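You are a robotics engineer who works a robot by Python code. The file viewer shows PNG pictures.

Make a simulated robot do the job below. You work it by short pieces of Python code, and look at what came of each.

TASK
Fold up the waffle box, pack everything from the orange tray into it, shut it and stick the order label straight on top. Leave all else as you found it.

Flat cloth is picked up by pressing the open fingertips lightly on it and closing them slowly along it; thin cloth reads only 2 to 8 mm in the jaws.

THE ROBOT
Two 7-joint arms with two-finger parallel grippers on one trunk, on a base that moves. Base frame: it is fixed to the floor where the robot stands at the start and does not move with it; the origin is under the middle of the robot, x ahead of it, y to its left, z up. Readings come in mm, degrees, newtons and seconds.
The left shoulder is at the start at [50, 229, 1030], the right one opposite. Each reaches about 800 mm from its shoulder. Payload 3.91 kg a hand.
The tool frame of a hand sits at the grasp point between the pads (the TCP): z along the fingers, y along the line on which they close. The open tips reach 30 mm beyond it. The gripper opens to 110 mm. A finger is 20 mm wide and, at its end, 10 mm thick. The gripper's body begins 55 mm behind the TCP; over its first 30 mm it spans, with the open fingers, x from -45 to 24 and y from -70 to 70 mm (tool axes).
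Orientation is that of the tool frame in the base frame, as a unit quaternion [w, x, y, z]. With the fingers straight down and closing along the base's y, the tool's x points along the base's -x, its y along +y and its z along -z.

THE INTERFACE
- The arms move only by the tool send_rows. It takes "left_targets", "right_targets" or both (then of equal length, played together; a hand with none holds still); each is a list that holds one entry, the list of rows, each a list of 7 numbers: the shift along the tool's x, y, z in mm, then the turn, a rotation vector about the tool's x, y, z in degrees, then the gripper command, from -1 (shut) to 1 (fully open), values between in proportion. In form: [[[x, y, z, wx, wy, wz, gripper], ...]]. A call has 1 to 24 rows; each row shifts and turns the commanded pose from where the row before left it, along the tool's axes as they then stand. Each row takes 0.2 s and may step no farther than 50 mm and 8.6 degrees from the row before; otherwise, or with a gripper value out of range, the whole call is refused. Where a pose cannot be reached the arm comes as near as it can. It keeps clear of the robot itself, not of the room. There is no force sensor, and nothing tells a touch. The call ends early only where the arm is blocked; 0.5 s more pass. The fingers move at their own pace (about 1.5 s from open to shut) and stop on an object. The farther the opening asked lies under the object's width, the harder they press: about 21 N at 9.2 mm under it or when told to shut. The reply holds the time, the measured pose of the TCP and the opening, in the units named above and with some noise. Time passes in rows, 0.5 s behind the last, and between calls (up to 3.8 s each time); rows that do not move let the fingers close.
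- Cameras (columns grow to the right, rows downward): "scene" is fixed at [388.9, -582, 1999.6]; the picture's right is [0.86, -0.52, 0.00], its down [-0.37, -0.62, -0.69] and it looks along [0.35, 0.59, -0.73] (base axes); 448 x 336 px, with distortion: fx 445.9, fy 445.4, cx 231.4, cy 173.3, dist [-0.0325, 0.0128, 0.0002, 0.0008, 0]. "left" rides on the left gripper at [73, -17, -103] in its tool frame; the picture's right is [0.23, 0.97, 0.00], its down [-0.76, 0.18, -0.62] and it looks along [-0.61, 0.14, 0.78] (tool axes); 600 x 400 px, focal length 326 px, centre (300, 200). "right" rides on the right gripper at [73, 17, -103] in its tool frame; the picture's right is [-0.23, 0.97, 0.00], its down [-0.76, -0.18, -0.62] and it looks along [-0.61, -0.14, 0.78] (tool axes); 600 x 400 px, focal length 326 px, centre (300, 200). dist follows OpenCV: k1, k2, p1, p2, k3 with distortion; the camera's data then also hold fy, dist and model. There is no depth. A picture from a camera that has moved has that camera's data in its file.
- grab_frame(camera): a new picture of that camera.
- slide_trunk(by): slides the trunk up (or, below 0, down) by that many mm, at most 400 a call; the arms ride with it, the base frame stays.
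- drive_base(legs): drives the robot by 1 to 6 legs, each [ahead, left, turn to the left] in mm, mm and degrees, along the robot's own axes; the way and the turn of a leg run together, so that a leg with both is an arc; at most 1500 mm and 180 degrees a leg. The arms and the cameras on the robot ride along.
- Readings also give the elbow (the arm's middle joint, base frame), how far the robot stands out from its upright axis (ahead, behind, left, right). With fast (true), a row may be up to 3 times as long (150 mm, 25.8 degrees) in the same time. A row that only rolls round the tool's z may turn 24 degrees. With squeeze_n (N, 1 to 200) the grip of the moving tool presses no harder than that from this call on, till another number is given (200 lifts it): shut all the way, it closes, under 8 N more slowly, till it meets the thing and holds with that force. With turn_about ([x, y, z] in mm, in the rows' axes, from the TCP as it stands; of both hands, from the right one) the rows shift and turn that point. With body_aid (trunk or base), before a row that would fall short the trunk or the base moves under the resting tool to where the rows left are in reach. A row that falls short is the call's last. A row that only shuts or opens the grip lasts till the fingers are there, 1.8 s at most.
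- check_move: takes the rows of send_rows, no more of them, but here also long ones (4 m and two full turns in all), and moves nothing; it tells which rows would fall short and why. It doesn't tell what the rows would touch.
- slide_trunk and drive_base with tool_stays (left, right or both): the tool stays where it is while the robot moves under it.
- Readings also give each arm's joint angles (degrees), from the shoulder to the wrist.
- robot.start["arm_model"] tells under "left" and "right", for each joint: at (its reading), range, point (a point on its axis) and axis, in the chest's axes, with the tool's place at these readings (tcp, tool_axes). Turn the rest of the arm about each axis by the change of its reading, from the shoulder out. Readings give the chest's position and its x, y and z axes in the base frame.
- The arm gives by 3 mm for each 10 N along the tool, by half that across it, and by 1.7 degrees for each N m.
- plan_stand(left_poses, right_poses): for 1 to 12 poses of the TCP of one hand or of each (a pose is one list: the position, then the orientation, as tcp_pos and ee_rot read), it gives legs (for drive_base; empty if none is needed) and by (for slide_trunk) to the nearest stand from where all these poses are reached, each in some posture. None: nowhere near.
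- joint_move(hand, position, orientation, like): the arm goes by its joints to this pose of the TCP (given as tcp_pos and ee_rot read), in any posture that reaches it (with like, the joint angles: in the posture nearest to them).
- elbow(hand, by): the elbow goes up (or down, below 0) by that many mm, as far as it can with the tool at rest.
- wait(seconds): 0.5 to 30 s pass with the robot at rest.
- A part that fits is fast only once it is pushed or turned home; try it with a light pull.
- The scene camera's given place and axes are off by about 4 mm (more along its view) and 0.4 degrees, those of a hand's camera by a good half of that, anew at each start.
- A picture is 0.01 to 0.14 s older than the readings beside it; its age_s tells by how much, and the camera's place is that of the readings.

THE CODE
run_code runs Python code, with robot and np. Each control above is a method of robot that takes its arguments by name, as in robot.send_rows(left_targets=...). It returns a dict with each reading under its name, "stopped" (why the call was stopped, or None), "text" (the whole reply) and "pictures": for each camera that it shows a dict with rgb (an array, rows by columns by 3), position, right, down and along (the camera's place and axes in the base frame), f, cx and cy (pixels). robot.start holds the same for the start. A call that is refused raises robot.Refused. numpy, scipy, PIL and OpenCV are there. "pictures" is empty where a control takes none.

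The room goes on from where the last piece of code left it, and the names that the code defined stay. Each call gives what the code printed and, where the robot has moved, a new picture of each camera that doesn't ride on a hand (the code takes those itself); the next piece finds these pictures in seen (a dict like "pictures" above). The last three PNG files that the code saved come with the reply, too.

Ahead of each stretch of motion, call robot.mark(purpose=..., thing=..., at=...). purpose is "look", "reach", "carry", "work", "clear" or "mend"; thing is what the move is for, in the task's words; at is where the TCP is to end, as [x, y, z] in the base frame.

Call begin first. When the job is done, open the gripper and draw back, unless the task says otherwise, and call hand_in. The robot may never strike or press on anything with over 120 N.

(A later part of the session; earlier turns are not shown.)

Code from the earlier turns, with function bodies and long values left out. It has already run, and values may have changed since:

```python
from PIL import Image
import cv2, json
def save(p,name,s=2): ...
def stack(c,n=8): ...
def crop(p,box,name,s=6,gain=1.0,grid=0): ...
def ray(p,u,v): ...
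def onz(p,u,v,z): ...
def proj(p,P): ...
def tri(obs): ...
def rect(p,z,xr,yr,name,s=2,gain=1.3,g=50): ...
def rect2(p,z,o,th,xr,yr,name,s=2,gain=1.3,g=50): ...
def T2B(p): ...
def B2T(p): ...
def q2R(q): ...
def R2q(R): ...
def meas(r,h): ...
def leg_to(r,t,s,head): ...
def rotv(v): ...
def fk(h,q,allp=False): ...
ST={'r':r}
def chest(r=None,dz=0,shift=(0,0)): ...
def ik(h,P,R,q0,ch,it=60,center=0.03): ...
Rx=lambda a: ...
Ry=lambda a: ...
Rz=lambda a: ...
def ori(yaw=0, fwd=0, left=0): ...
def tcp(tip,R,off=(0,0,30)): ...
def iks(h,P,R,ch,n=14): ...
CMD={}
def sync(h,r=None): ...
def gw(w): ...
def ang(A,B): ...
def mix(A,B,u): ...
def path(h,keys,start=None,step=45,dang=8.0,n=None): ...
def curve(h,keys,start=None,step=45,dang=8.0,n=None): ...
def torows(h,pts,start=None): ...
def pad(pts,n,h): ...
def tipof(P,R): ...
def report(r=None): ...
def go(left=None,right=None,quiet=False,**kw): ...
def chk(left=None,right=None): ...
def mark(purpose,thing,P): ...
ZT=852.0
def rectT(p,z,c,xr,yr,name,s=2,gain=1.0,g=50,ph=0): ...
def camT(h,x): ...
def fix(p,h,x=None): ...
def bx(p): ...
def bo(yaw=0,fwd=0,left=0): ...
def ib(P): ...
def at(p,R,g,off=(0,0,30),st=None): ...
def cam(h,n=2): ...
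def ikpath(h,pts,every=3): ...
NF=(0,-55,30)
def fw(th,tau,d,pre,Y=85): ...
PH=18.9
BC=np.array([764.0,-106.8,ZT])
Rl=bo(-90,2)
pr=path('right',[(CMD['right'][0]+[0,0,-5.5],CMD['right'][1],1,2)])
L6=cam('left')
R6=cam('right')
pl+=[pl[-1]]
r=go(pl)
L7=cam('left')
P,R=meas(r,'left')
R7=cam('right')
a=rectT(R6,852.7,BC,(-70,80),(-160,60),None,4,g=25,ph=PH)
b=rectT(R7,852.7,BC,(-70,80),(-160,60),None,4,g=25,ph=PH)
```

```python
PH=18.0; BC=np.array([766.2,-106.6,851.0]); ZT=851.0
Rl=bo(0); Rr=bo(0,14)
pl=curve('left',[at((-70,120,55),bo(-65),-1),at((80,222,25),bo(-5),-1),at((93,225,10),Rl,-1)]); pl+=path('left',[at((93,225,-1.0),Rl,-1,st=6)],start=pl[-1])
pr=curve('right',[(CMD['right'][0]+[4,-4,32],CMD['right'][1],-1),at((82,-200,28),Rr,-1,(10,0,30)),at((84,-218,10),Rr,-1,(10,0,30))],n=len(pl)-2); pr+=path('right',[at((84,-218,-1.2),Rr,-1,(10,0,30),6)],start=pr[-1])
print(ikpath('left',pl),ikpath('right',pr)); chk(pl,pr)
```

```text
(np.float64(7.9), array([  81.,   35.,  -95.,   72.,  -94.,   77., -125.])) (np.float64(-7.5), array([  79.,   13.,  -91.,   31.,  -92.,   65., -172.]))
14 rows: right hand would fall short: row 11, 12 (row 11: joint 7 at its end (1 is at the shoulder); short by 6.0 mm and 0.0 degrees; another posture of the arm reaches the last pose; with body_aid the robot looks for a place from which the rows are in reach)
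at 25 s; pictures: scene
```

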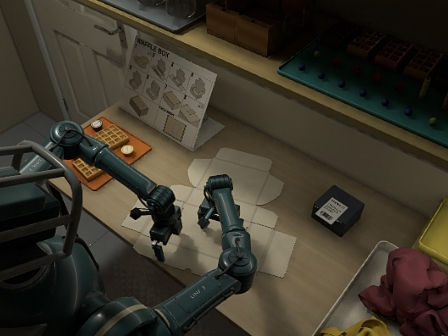

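```python
Rr=ori(-2,16)
pr=curve('right',[(CMD['right'][0]+[4,-4,32],CMD['right'][1],-1),at((85,-200,28),Rr,-1,(10,0,30)),at((87,-218,10),Rr,-1,(10,0,30))],n=len(pl)-2); pr+=path('right',[at((87,-218,-1.2),Rr,-1,(10,0,30),6)],start=pr[-1])
print(ikpath('right',pr)); c=robot.check_move(left_targets=[torows('left',pl)],right_targets=[torows('right',pr)]); print(c['text'])
if c['text'].startswith('every'):
    mark('reach','waffle box',pr[-1][0]); r=go(pl,pr)
    L8=cam('left'); R8=cam('right')
    rectT(L8,852.5,BC,(20,140),(140,300),'a.png',4,g=10,ph=PH); rectT(R8,852.5,BC,(20,140),(-300,-140),'b.png',4,g=10,ph=PH)
```

```text
(np.float64(18.6), array([  80.,   14.,  -94.,   36.,  -97.,   63., -153.]))
every row is in reach
["left joints allow a turn about the tool's z of: [40.0, -300.0]", "right joints allow a turn about the tool's z of: [330.0, -20.0]"]
left tip [785.8 136.4 849.8] dev [ 0.8  0.3 -0.2] rot [0.  0.2 0. ] w 0.0 q [90, 34, -111, 72, -83, 70, -125]
right tip [ 925.2 -287.9  852.5] dev [-0.7 -0.4  0. ] rot [-0.2  0.1  0.2] w 0.1 q [78, 14, -87, 36, -104, 66, -154]
t 28.6 stopped None chest [ 234.1  -97.7 1181.5]
at 29 s; pictures: scene, a.png, b.png
```

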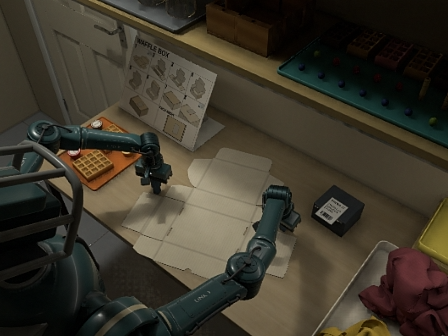

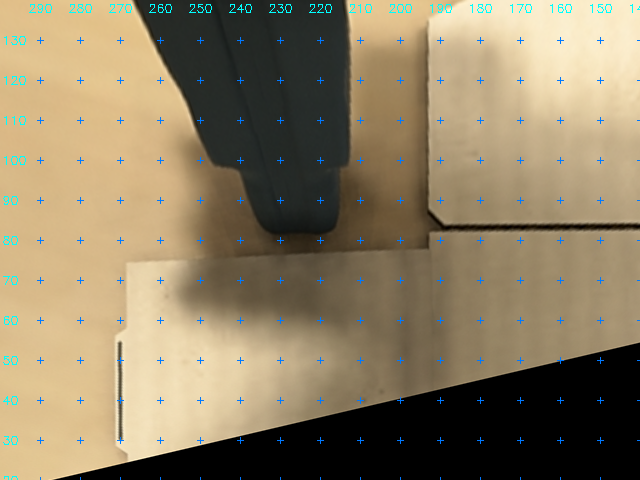

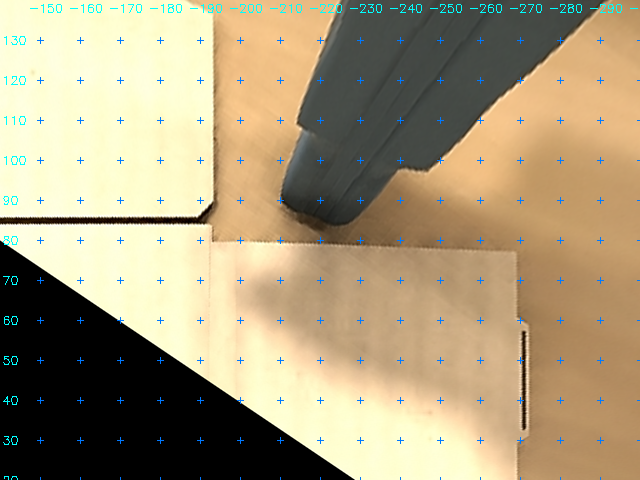

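```python
ZT=850.0
B0,P0=BC.copy(),PH; pl=[];pr=[]
n=11
for i in range(n+1):
    u=i/n; u=0.5*u+0.5*(3*u*u-2*u**3)
    PH=P0*(1-u); BC=B0*(1-u)+np.array([705,-100,0])*u; BC[2]=ZT
    pl.append(at((86.5,225,-0.3),bo(0),-1)); pr.append(at((77.3+2.5*(1-u),-218-5*u,-0.6),ori(-2*(1-u),16-10*u),-1,(10,0,30)))
chk(pl,pr)
mark('carry','waffle box',pr[-1][0]); r=go(pl,pr)
```

```text
12 rows: every row is in reach
["left joints allow a turn about the tool's z of: [30.0, -320.0]", "right joints allow a turn about the tool's z of: [340.0, -30.0]"]
left tip [790.9 125.7 850.3] dev [-0.5  0.7  0.6] rot [ 0.   0.1 -0.1] w 0.0 q [89, 32, -110, 70, -84, 70, -143]
right tip [ 791.1 -324.7  851.2] dev [-1.2 -1.7  0.7] rot [-0.  -0.1 -0.1] w 0.1 q [76, 39, -89, 79, -103, 76, -138]
t 31.8 stopped None chest [ 234.1  -97.6 1181.5]
at 32 s; pictures: scene
```

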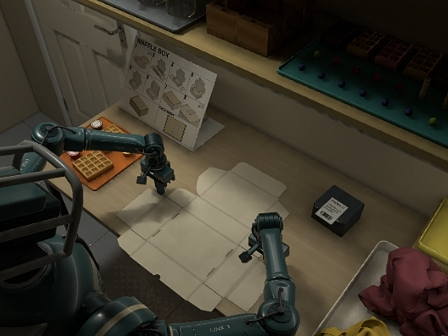

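```python
def drive(legs,**kw):
    c0,Rc0=chest(); r=robot.drive_base(legs=legs,**kw); ST['r']=r; c1,Rc1=chest()
    y0=np.degrees(np.arctan2(Rc0[1,0],Rc0[0,0])); y1=np.degrees(np.arctan2(Rc1[1,0],Rc1[0,0])); D=Rz(y1-y0)
    for h in CMD:
        if kw.get('tool_stays') in (h,'both'): continue
        P,R=CMD[h]; Pn=c1+D@(P-c0); Pn[2]=P[2]; CMD[h]=(Pn,D@R)
    report(); return r
mark('carry','waffle box',CMD['right'][0]+[-70,0,0])
r=drive([[-70,0,0]])
BC=np.array([635.,-100,ZT]); PH=0
L9=cam('left'); R9=cam('right'); S9=stack('scene',4)
rectT(L9,852.,BC,(20,140),(140,300),'a.png',4,g=10,ph=PH); rectT(R9,852.,BC,(20,140),(-300,-140),'b.png',4,g=10,ph=PH)
rectT(S9,852.,BC,(-200,400),(-300,300),'c.png',1.6,1.3)
```

```text
left tip [720.4 123.4 849.1] dev [-0.2  0.6 -0.6] rot [ 0.   0.1 -0. ] w 0.0 q [89, 32, -110, 70, -84, 70, -143]
right tip [ 719.2 -326.   850.6] dev [-1.3 -0.8  0.2] rot [0.  0.3 0. ] w 0.1 q [76, 39, -89, 79, -103, 76, -138]
t 33.0 stopped None chest [ 162.9  -98.8 1182. ]
at 33 s; pictures: scene, a.png, b.png, c.png
```

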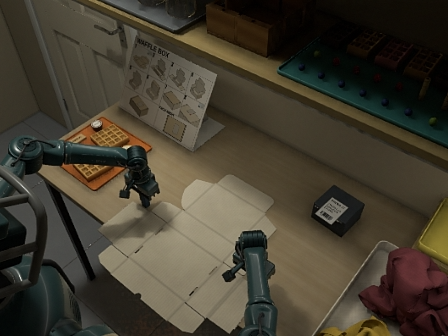

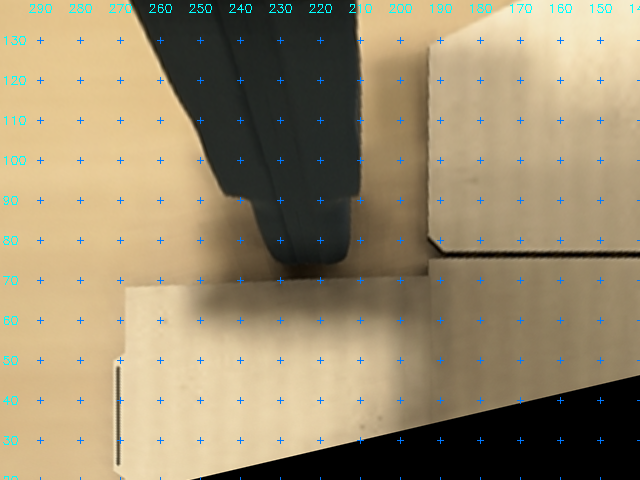

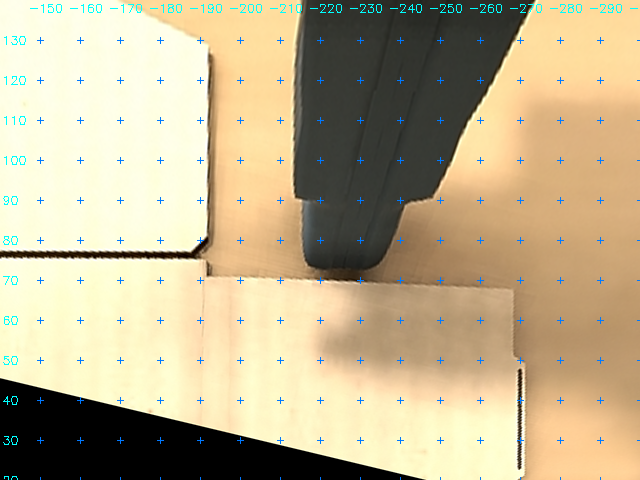

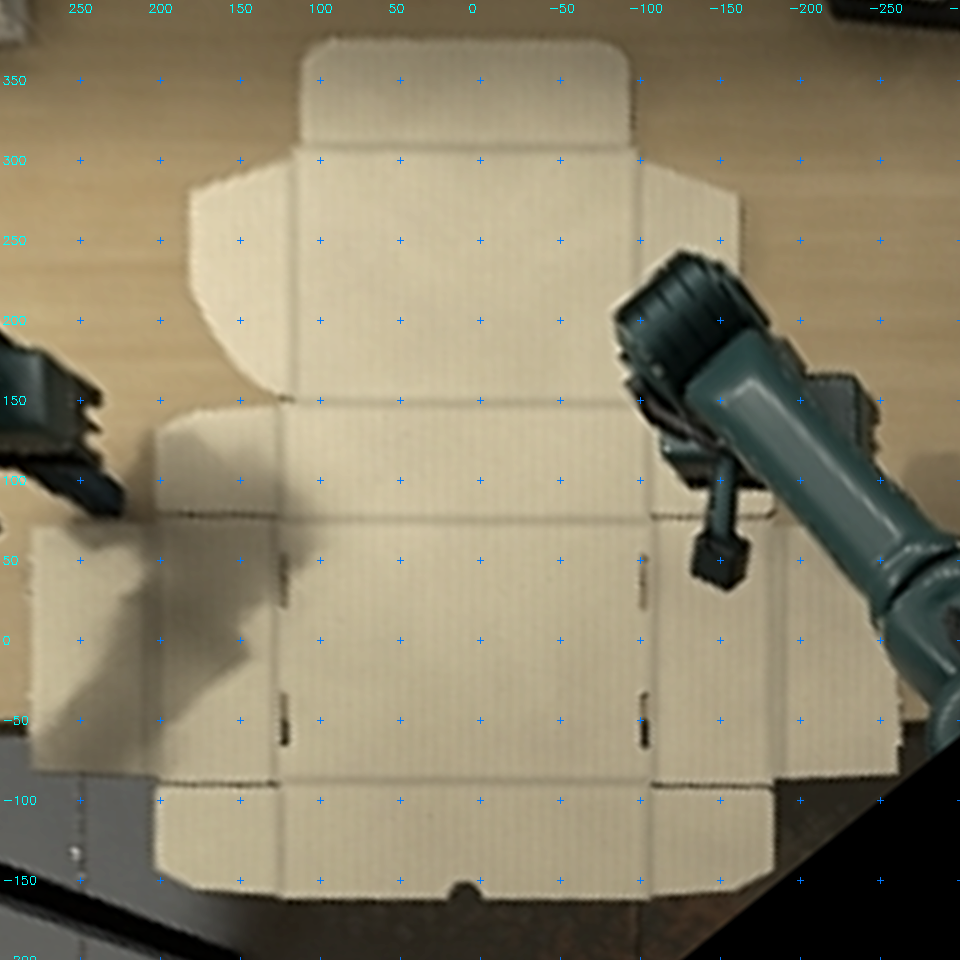

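```python
BC=np.array([628.,-99.5,ZT]); PH=0
Rr=bo(-90)
pr=curve('right',[(CMD['right'][0]+[3,5,25],CMD['right'][1],gw(60)),at((45,-60,45),bo(-70),gw(60)),at((38,0,14),Rr,gw(60))],dang=8.3); pr+=path('right',[at((38,0,-3.5),Rr,gw(60),st=6)],start=pr[-1])
Rl=bo(0,30); FF=(-9.5,0,30)
pl=curve('left',[(CMD['left'][0]+[0,0,28],CMD['left'][1],gw(44)),at((-120,110,55),bo(0,20),gw(44),FF),at((-168,15,18),Rl,gw(44),FF),at((-162,0,-14),Rl,gw(44),FF),at((-150,0,-19),Rl,gw(44),FF)],n=len(pr),step=40)
print(ikpath('left',pl),ikpath('right',pr)); c=robot.check_move(left_targets=[torows('left',pl)],right_targets=[torows('right',pr)]); print(len(pl),c['text'])
if c['text'].startswith('every'):
    mark('reach','waffle box front wall',pl[-1][0]); r=go(pl,pr)
    La=cam('left'); Ra=cam('right'); save(La,'a.png'); save(Ra,'b.png')
```

```text
(np.float64(4.7), array([  86.,    0., -124.,  124., -137.,   86.,  -44.])) (np.float64(31.9), array([ 81.,   9., -99.,  71., -95.,  78., -26.]))
15 every row is in reach
["left joints allow a turn about the tool's z of: [150.0, -250.0]", "right joints allow a turn about the tool's z of: [220.0, -140.0]"]
left tip [471.1 -97.5 828.7] dev [1.4 2.  2.5] rot [ 0.2  0.1 -0.3] w 44.3 q [82, 4, -120, 125, -139, 90, -49]
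right tip [ 663.9 -102.5  853.3] dev [-2.2 -3.1  6.8] rot [ 0.2 -0.   0.1] w 59.5 q [74, 10, -86, 72, -105, 86, -27]
t 37.1 stopped None chest [ 161.7  -98.5 1181.6]
at 37 s; pictures: scene, a.png, b.png
```

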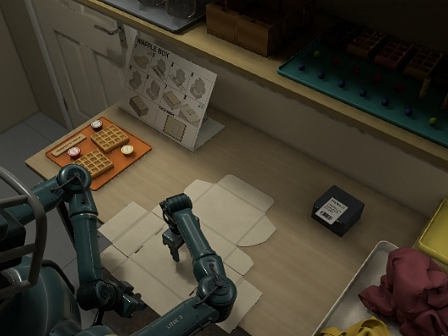

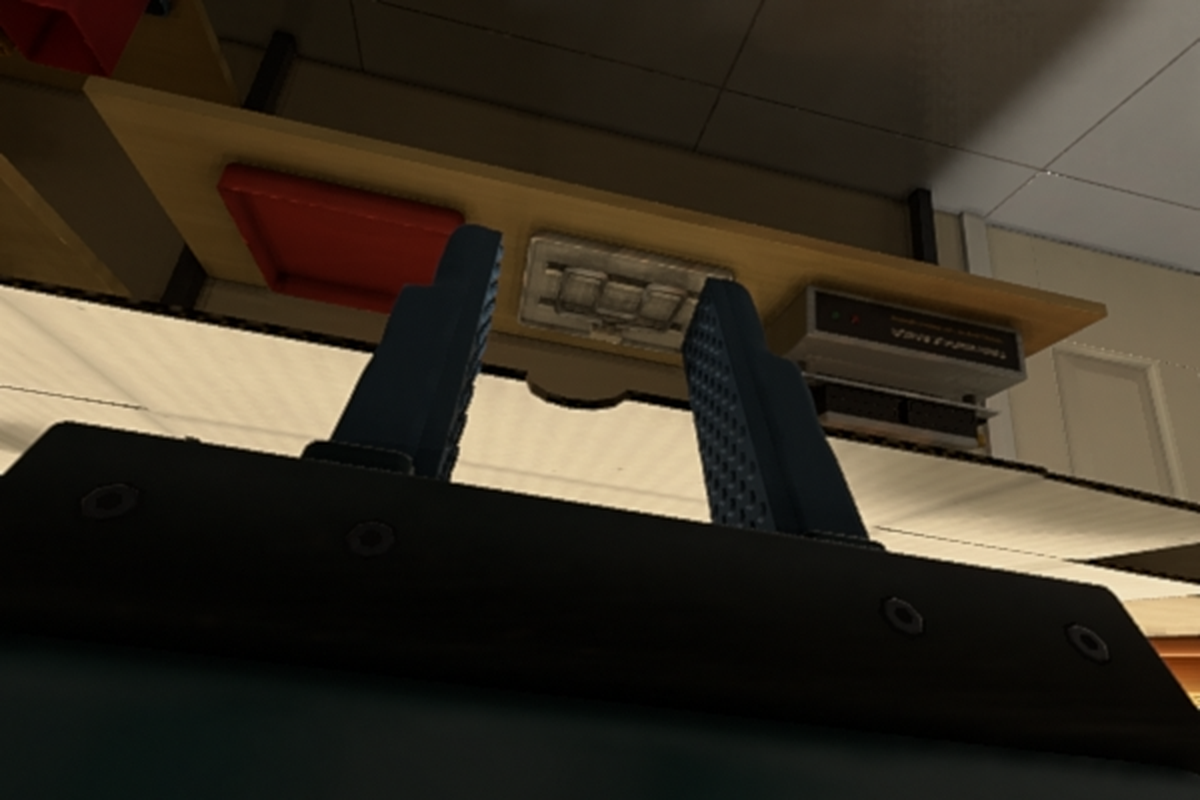

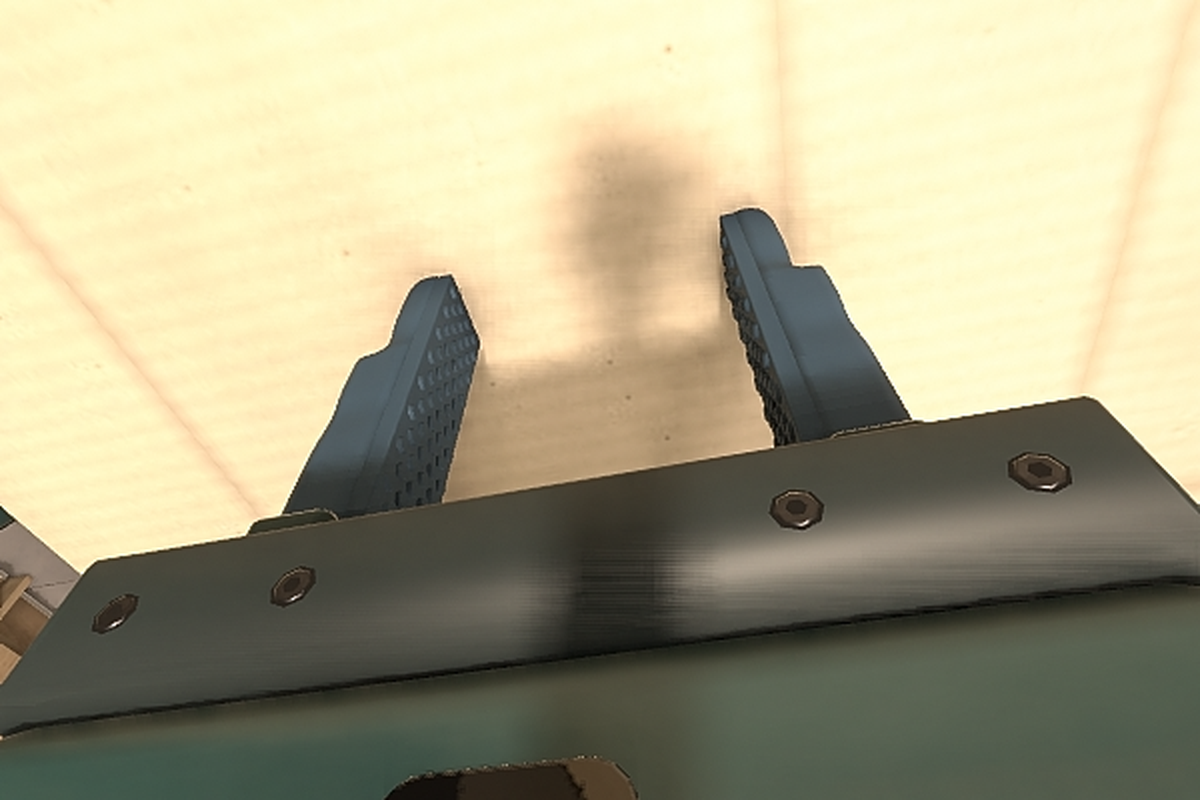

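```python
def trim(h,mask=(1,1,1),k=0.8,rot=0.5):
    P,R=meas(ST['r'],h); Pc,Rc=CMD[h]; CMD[h]=(Pc+k*(P-Pc)*np.array(mask),mix(Rc,R,rot))
trim('left'); trim('right',(1,1,0),rot=0)
HX=-81.
def fwp(th):
    t=np.radians(th); u=np.array([-np.cos(t),0,np.sin(t)]); nrm=np.array([-np.sin(t),0,-np.cos(t)])
    if th<=60: e=72*u+18*np.array([.5,0,-.866])
    else: e=54*u
    return at(np.array([HX,0,2.3])+e+nrm*1.0,Rl,gw(44),FF)
pl=[fwp(t) for t in (0,8,18,30,43,56,70,84,98,112,125,135,135)]
mark('work','waffle box front wall',pl[-1][0]); r=go(pl)
Lb=cam('left'); Rb=cam('right'); save(Lb,'a.png'); save(Rb,'b.png')
```

```text
["left joints allow a turn about the tool's z of: [130.0, -280.0]"]
left tip [575.1 -99.9 887.1] dev [-1.1 -0.3  0.7] rot [-0.   0.1  0. ] w 44.3 q [91, 12, -111, 116, -128, 81, -68]
right tip [665.2 -99.5 851.8] dev [0.9 2.3 5.3] rot [ 0.2 -0.1  0.1] w 59.4 q [74, 10, -86, 72, -105, 86, -27]
t 39.9 stopped None chest [ 161.7  -98.4 1181.6]
at 40 s; pictures: scene, a.png, b.png
```

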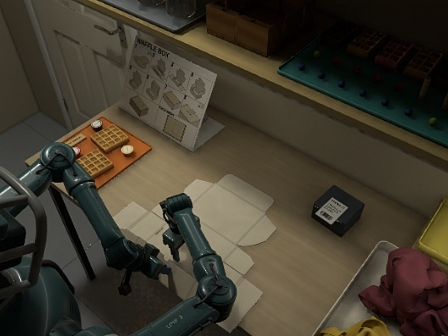

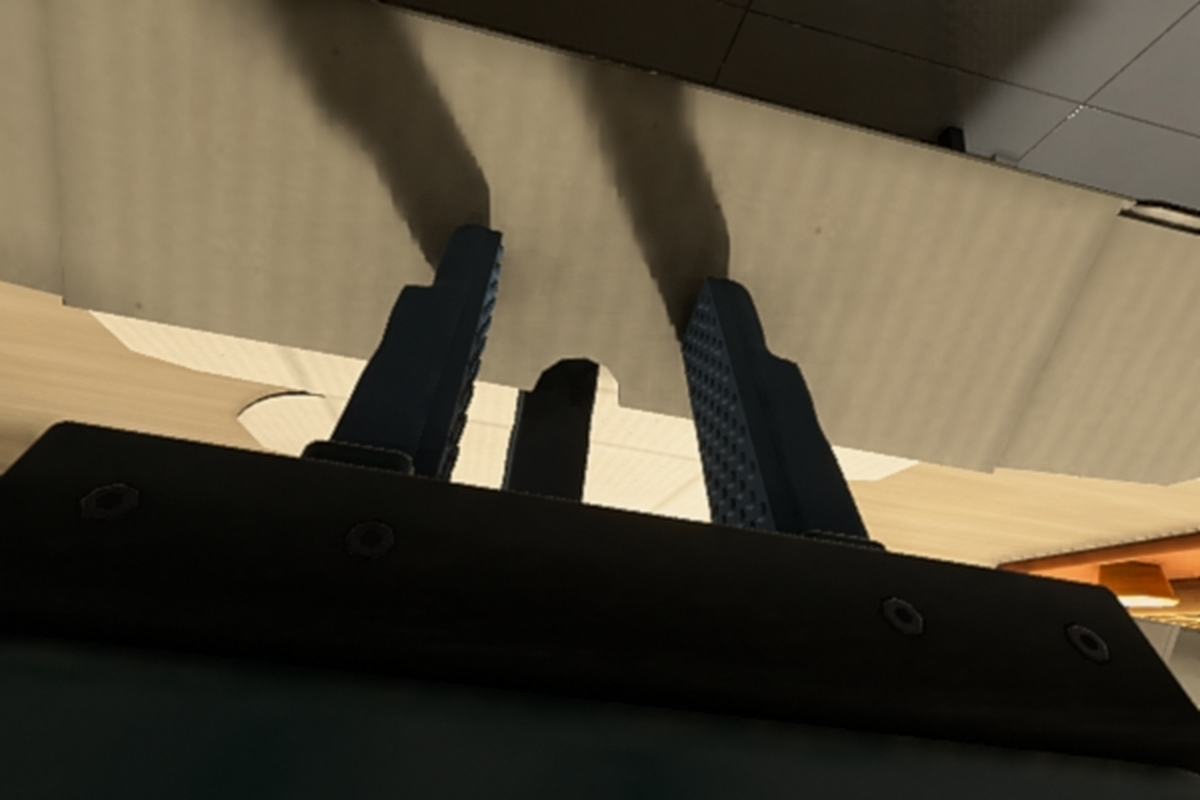

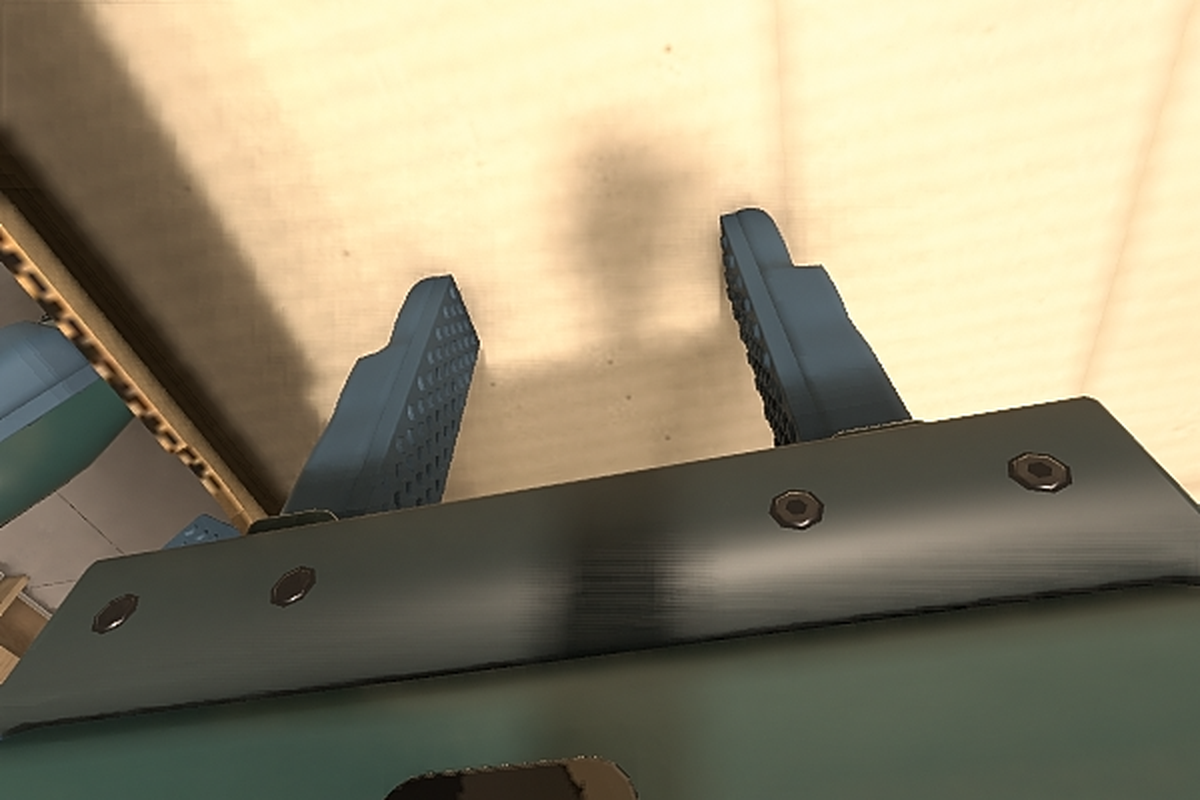

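```python
def fkT(h,r=None):
    r=r or ST['r']; c,Rc=chest(r); P,R=fk(h,r[h+'_joint angles']); return c+Rc@P,Rc@R
for h in('left','right'): print(h,(fkT(h)[0]-meas(r,h)[0]).round(1))
pl=path('left',[at((-88,0,58),Rl,gw(44),FF,22),at((-112,0,66),Rl,gw(44),FF,25)])
mark('clear','waffle box front wall',pl[-1][0]); r=go(pl)
for h in('left','right'): print(h,(fkT(h)[0]-meas(r,h)[0]).round(1))
Lc=cam('left'); Rc_=cam('right'); save(Lc,'a.png'); save(Rc_,'b.png')
def draw(p,lines,name,s=2,gain=1.0,box=None):
    im=cv2.resize(np.clip(p['rgb']*gain,0,255).astype(np.uint8),None,fx=s,fy=s,interpolation=cv2.INTER_CUBIC)
    for L,col in lines:
        L=np.array(L,float); pts=np.concatenate([np.linspace(L[i],L[i+1],12) for i in range(len(L)-1)])
        W=np.array([T2B(bx(x)) for x in pts]); ok=((W-p['position'])@p['along'])>10
        uv=(proj(p,W)+.5)*s-.5
        for i in range(len(uv)-1):
            if ok[i] and ok[i+1]: cv2.line(im,tuple(np.clip(uv[i],-5000,5000).round().astype(int).tolist()),tuple(np.clip(uv[i+1],-5000,5000).round().astype(int).tolist()),col,1,cv2.LINE_AA)
    if box: im=im[box[1]*s:box[3]*s,box[0]*s:box[2]*s]
    Image.fromarray(im).save(name)
def onplane(p,u,v,axis,val):
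    o,d=ray(p,u,v); o=ib(B2T(o)); d=Rz(-PH)@B2T(d); return (o+d*(val-o[axis])/d[axis]).round(1)
```

```text
left [-0.3 -0.3  0.8]
right [-0.2 -0.9  1.7]
["left joints allow a turn about the tool's z of: [140.0, -250.0]"]
left tip [ 506.8 -100.2  911.7] dev [-0.9 -0.9  0.5] rot [0.2 0.  0.3] w 44.3 q [92, 8, -108, 127, -125, 90, -57]
right tip [665.1 -99.6 851.8] dev [0.9 2.3 5.3] rot [ 0.2 -0.   0.1] w 59.4 q [74, 10, -86, 72, -105, 86, -27]
t 41.4 stopped None chest [ 162.1  -98.4 1181.6]
left [-0.4 -0.1 -0.2]
right [-0.5 -0.8  1.7]
at 41 s; pictures: scene, a.png, b.png
```

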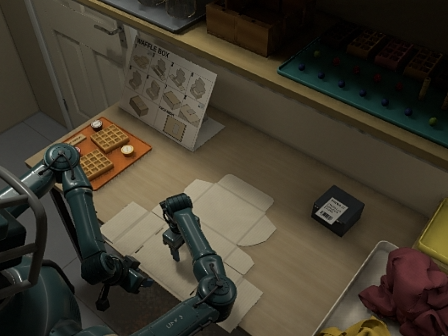

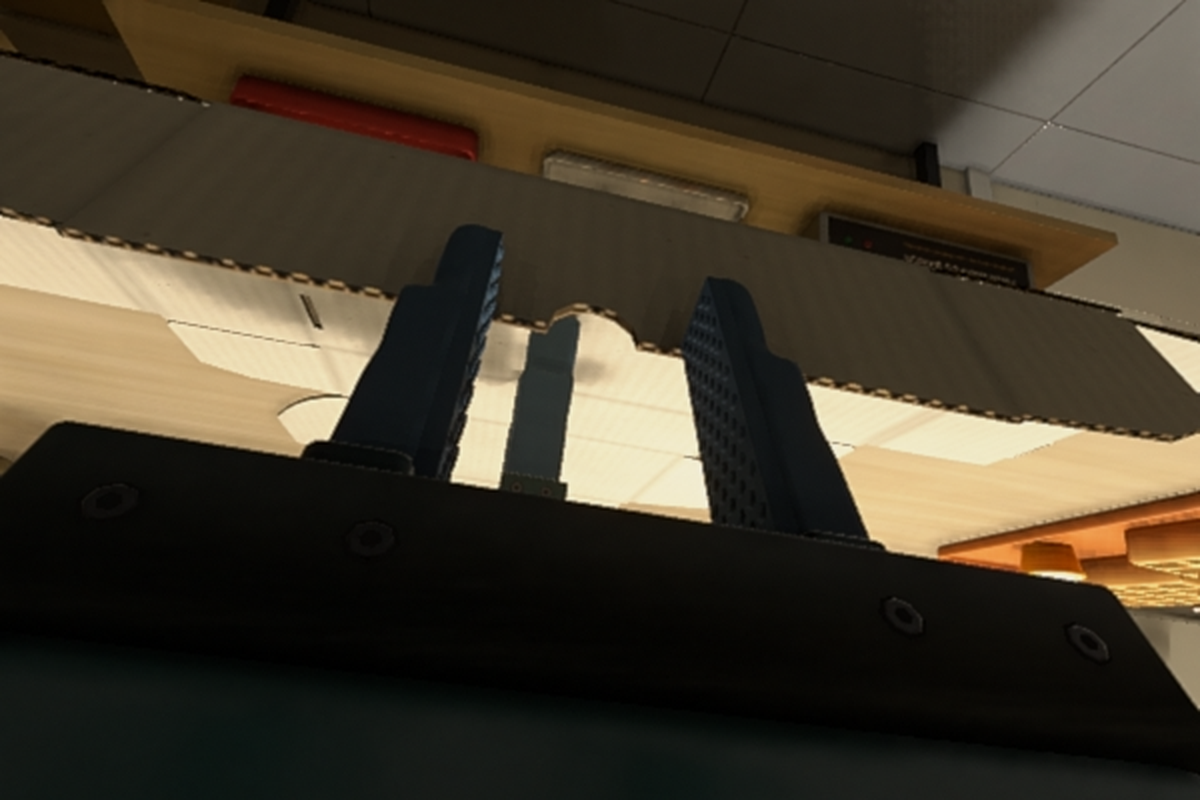

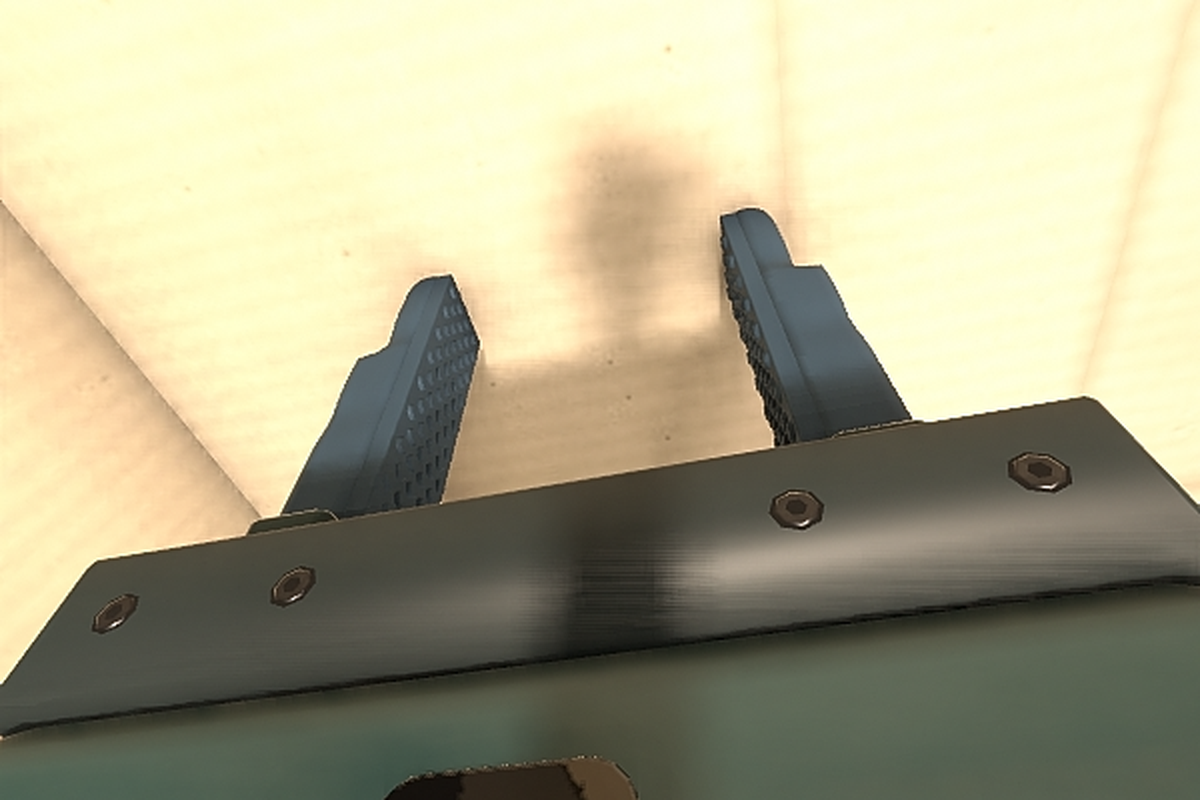

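```python
def wallang(p,u,v,hx=-81,rad=72,sgn=-1):
    o,d=ray(p,u,v); o=ib(B2T(o)); d=Rz(-PH)@B2T(d)
    oo=np.array([o[0]-hx,o[2]-2.3]); dd=d[[0,2]]
    ts=np.roots([dd@dd,2*oo@dd,oo@oo-rad**2]); out=[]
    for t in sorted(ts.real):
        q=oo+t*dd; out.append((round(float(np.degrees(np.arctan2(q[1],sgn*q[0]))),1),round(float((o+t*d)[1]),1)))
    return out
print(wallang(Lc,318,172),wallang(Lc,28.5,115),wallang(Lc,510,209.5))
print(wallang(Lb,31.5,151.5),wallang(Lb,496,236))
crop(Lc,(200,100,420,210),'a.png',6,2.0,10)
```

```text
[(63.9, 10.8), (170.9, 32.2)] [(64.5, -113.5), (169.8, -186.4)] [(63.2, 112.4), (172.1, 213.1)]
[(90.2, -80.5), (133.2, -113.2)] [(88.8, 70.2), (135.4, 117.3)]
at 41 s; pictures: a.png
```

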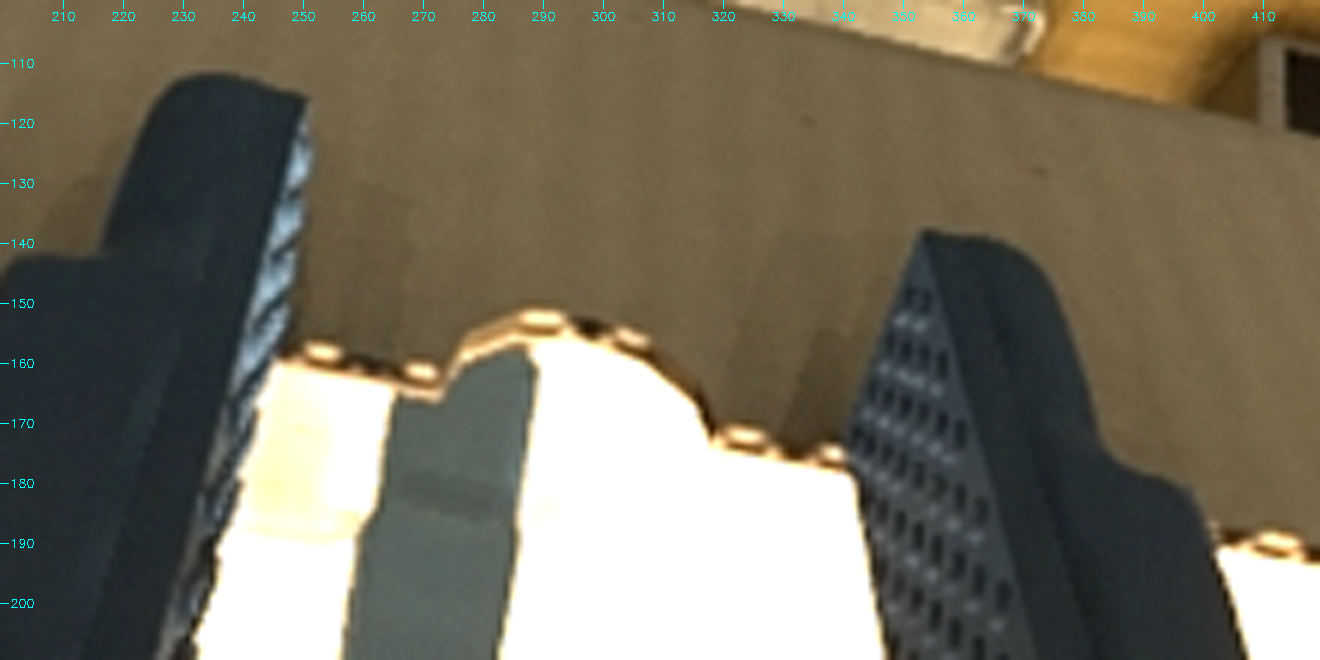

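```python
pl=path('left',[at((-128,0,46),Rl,gw(44),FF,26),at((-146,0,22),Rl,gw(44),FF,31)])
mark('clear','waffle box front wall',pl[-1][0]); r=go(pl)
Ld=cam('left'); save(Ld,'a.png')
```

```text
["left joints allow a turn about the tool's z of: [150.0, -250.0]"]
left tip [ 472.6 -100.7  868.3] dev [-1.2 -1.4  1.1] rot [0.2 0.  0.3] w 44.3 q [86, 4, -115, 128, -132, 92, -50]
right tip [665.1 -99.6 851.8] dev [0.9 2.3 5.3] rot [ 0.2 -0.   0.1] w 59.4 q [74, 10, -86, 72, -105, 86, -27]
t 42.1 stopped None chest [ 162.   -98.4 1181.6]
at 42 s; pictures: scene, a.png
```

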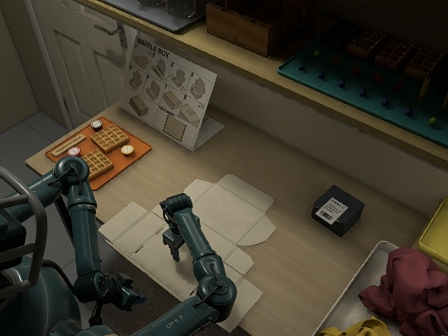

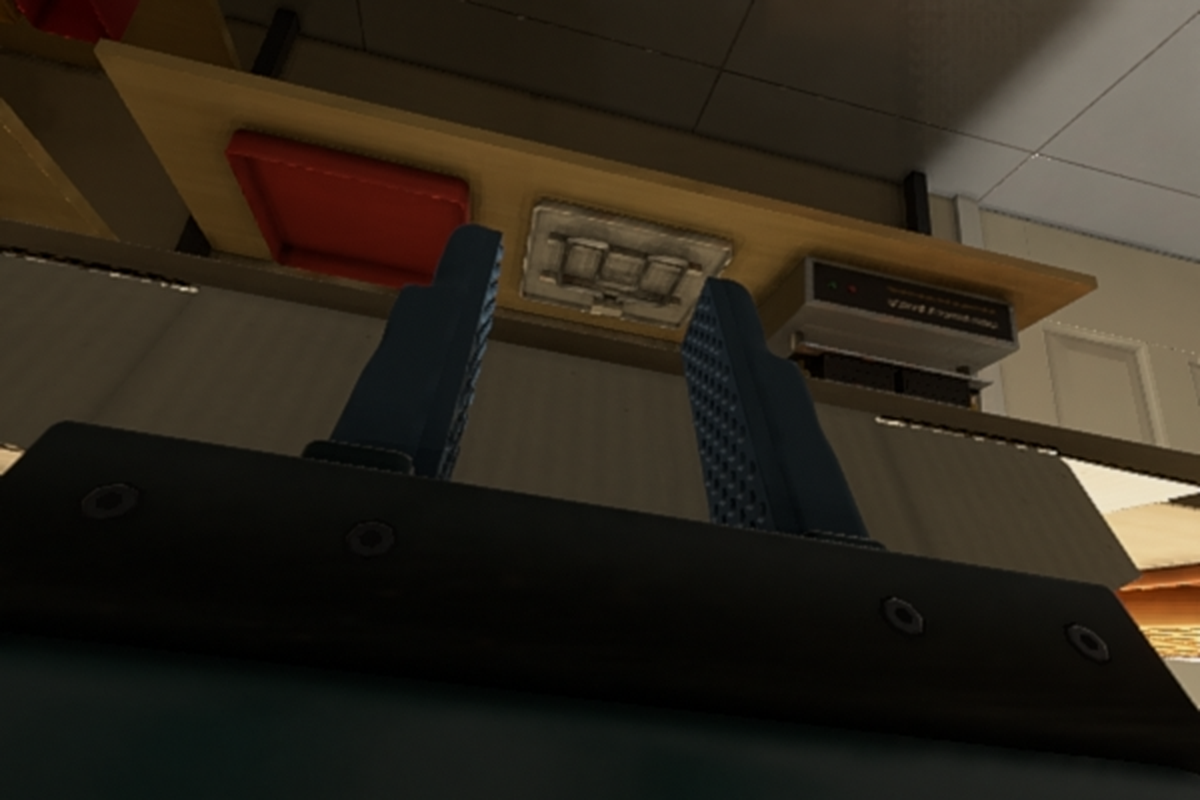

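```python
print(onplane(Ld,570,288,1,192),onplane(Ld,530,229,1,192)); print(wallang(Ld,570,288,rad=56))
print(onplane(Lc,600,204,1,192))
Sd=stack('scene',6); crop(Sd,(90,170,290,336),'a.png',6,1.6,10)
```

```text
[-105.6  192.    48.3] [-83.1 192.    2.8]
[(57.7, 185.7), (151.2, 279.1)]
[-98.6 192.   42.7]
at 42 s; pictures: a.png
```

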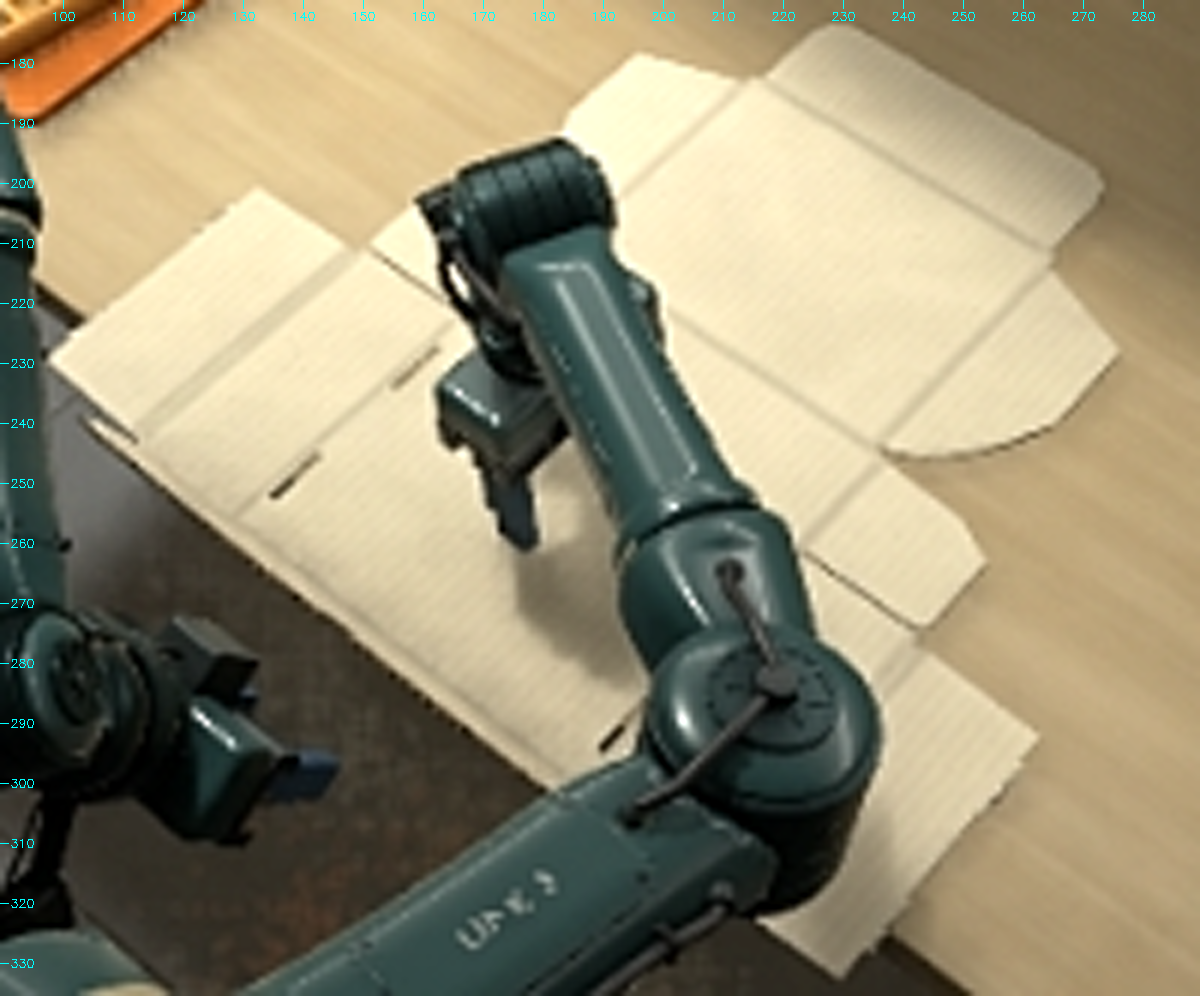

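```python
trim('left')
RE=(9.5,0,30)
def fwq(th,tilt,rad,off):
    t=np.radians(th); u=np.array([-np.cos(t),0,np.sin(t)]); nrm=np.array([-np.sin(t),0,-np.cos(t)])
    return at(np.array([HX,0,2.3])+rad*u+nrm*1.0,bo(0,tilt),gw(44),off)
pl=[fwq(45,31,56,FF),fwq(65,32,55,FF),fwq(85,34,55,FF),fwq(105,36,55,FF),fwq(123,38,56,FF),fwq(140,40,58,FF),fwq(153,40,41,RE),fwq(163,40,42,RE),fwq(170,40,42,RE)]
pl+=[pl[-1]]*2
chk(pl); mark('work','waffle box front wall',pl[-1][0]); r=go(pl)
Le=cam('left'); save(Le,'a.png'); Re_=cam('right'); save(Re_,'b.png')
```

```text
11 rows: every row is in reach
["left joints allow a turn about the tool's z of: [140.0, -260.0]"]
left tip [590.  -97.8 876.6] dev [-5.5  1.8  9.8] rot [-0.2 -0.1  0. ] w 43.7 q [90, 9, -117, 116, -140, 82, -60]
right tip [ 664.5 -100.5  853.1] dev [0.1 1.5 6.6] rot [-0.  -0.2  0.1] w 58.6 q [74, 10, -86, 72, -105, 86, -28]
t 44.8 stopped None chest [ 158.8  -98.6 1180.2]
at 46 s; pictures: scene, a.png, b.png
```

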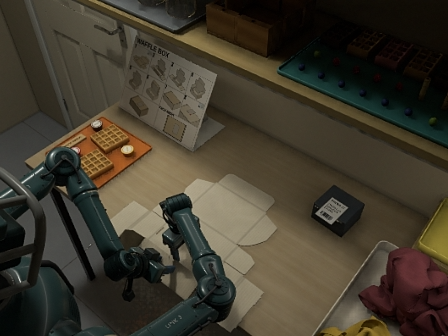

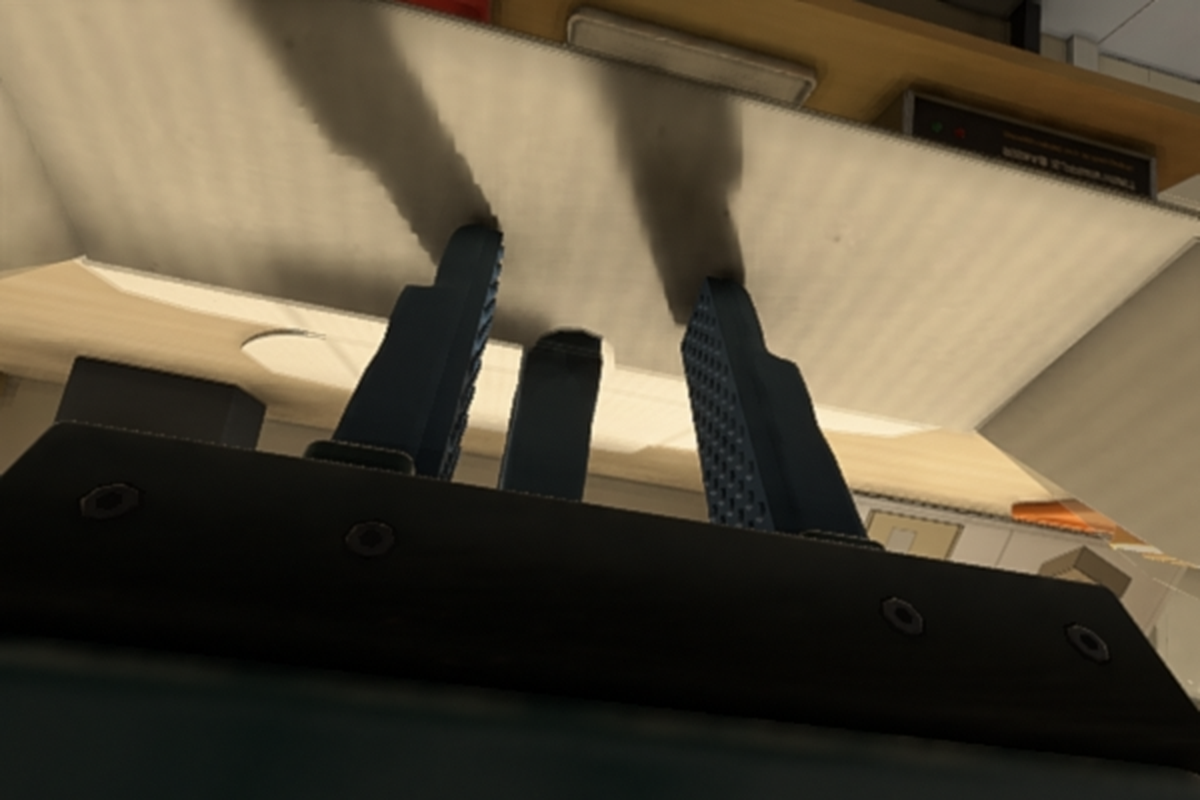

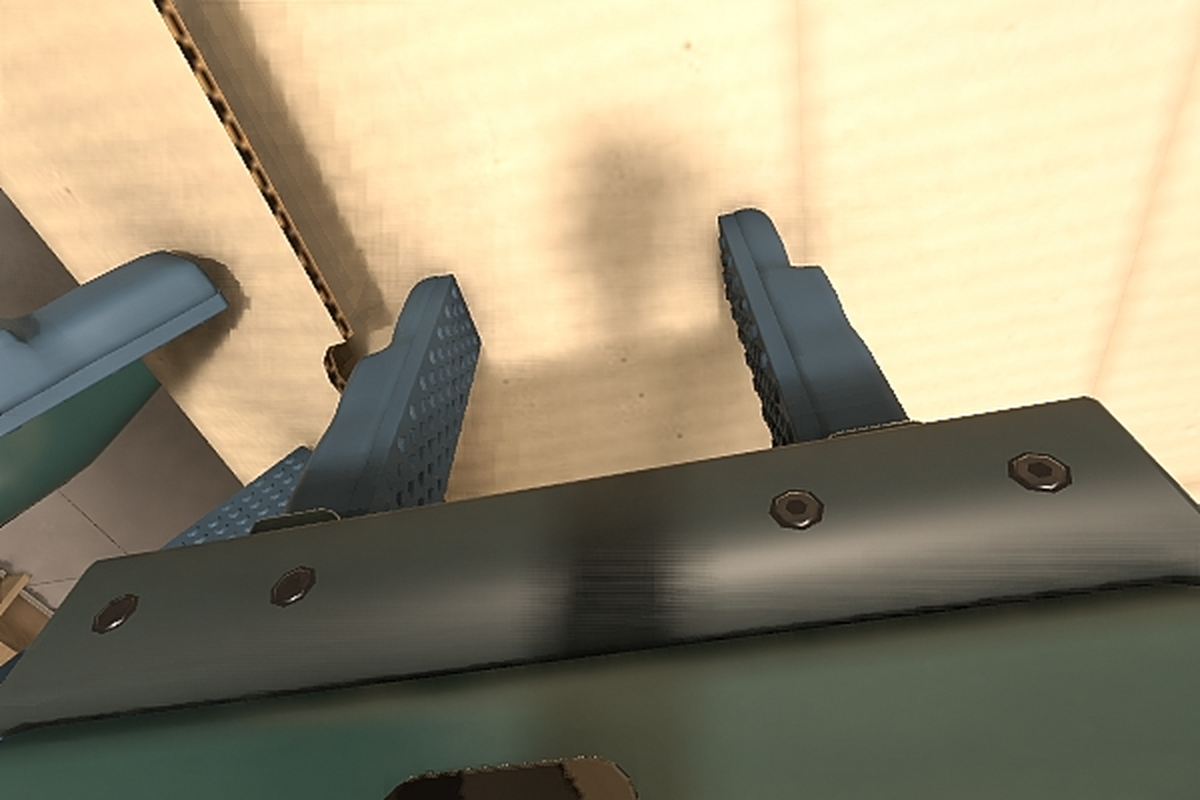

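```python
print(wallang(Le,40,129),wallang(Le,488,216))
pl=[fwq(153,40,41,RE),fwq(135,39,57,FF),fwq(112,37,55,FF),fwq(88,34,55,FF),fwq(65,32,56,FF),fwq(48,30,62,FF)]
mark('clear','waffle box front wall',pl[-1][0]); r=go(pl)
Lf=cam('left'); save(Lf,'a.png'); Sf=stack('scene',6); crop(Sf,(90,170,290,336),'b.png',6,1.6,10)
```

```text
[(57.1, -46.7), (153.4, -112.2)] [(56.7, 29.2), (154.5, 113.5)]
["left joints allow a turn about the tool's z of: [140.0, -260.0]"]
left tip [496.3 -98.2 890.6] dev [-0.3  1.4 -2.3] rot [-0.1 -0.1 -0.3] w 43.8 q [90, 8, -112, 128, -129, 90, -55]
right tip [ 664.6 -100.5  853.1] dev [0.3 1.4 6.6] rot [0.  0.  0.1] w 58.7 q [74, 10, -86, 72, -105, 86, -27]
t 47.9 stopped None chest [ 161.4  -98.8 1180.1]
at 48 s; pictures: scene, a.png, b.png
```

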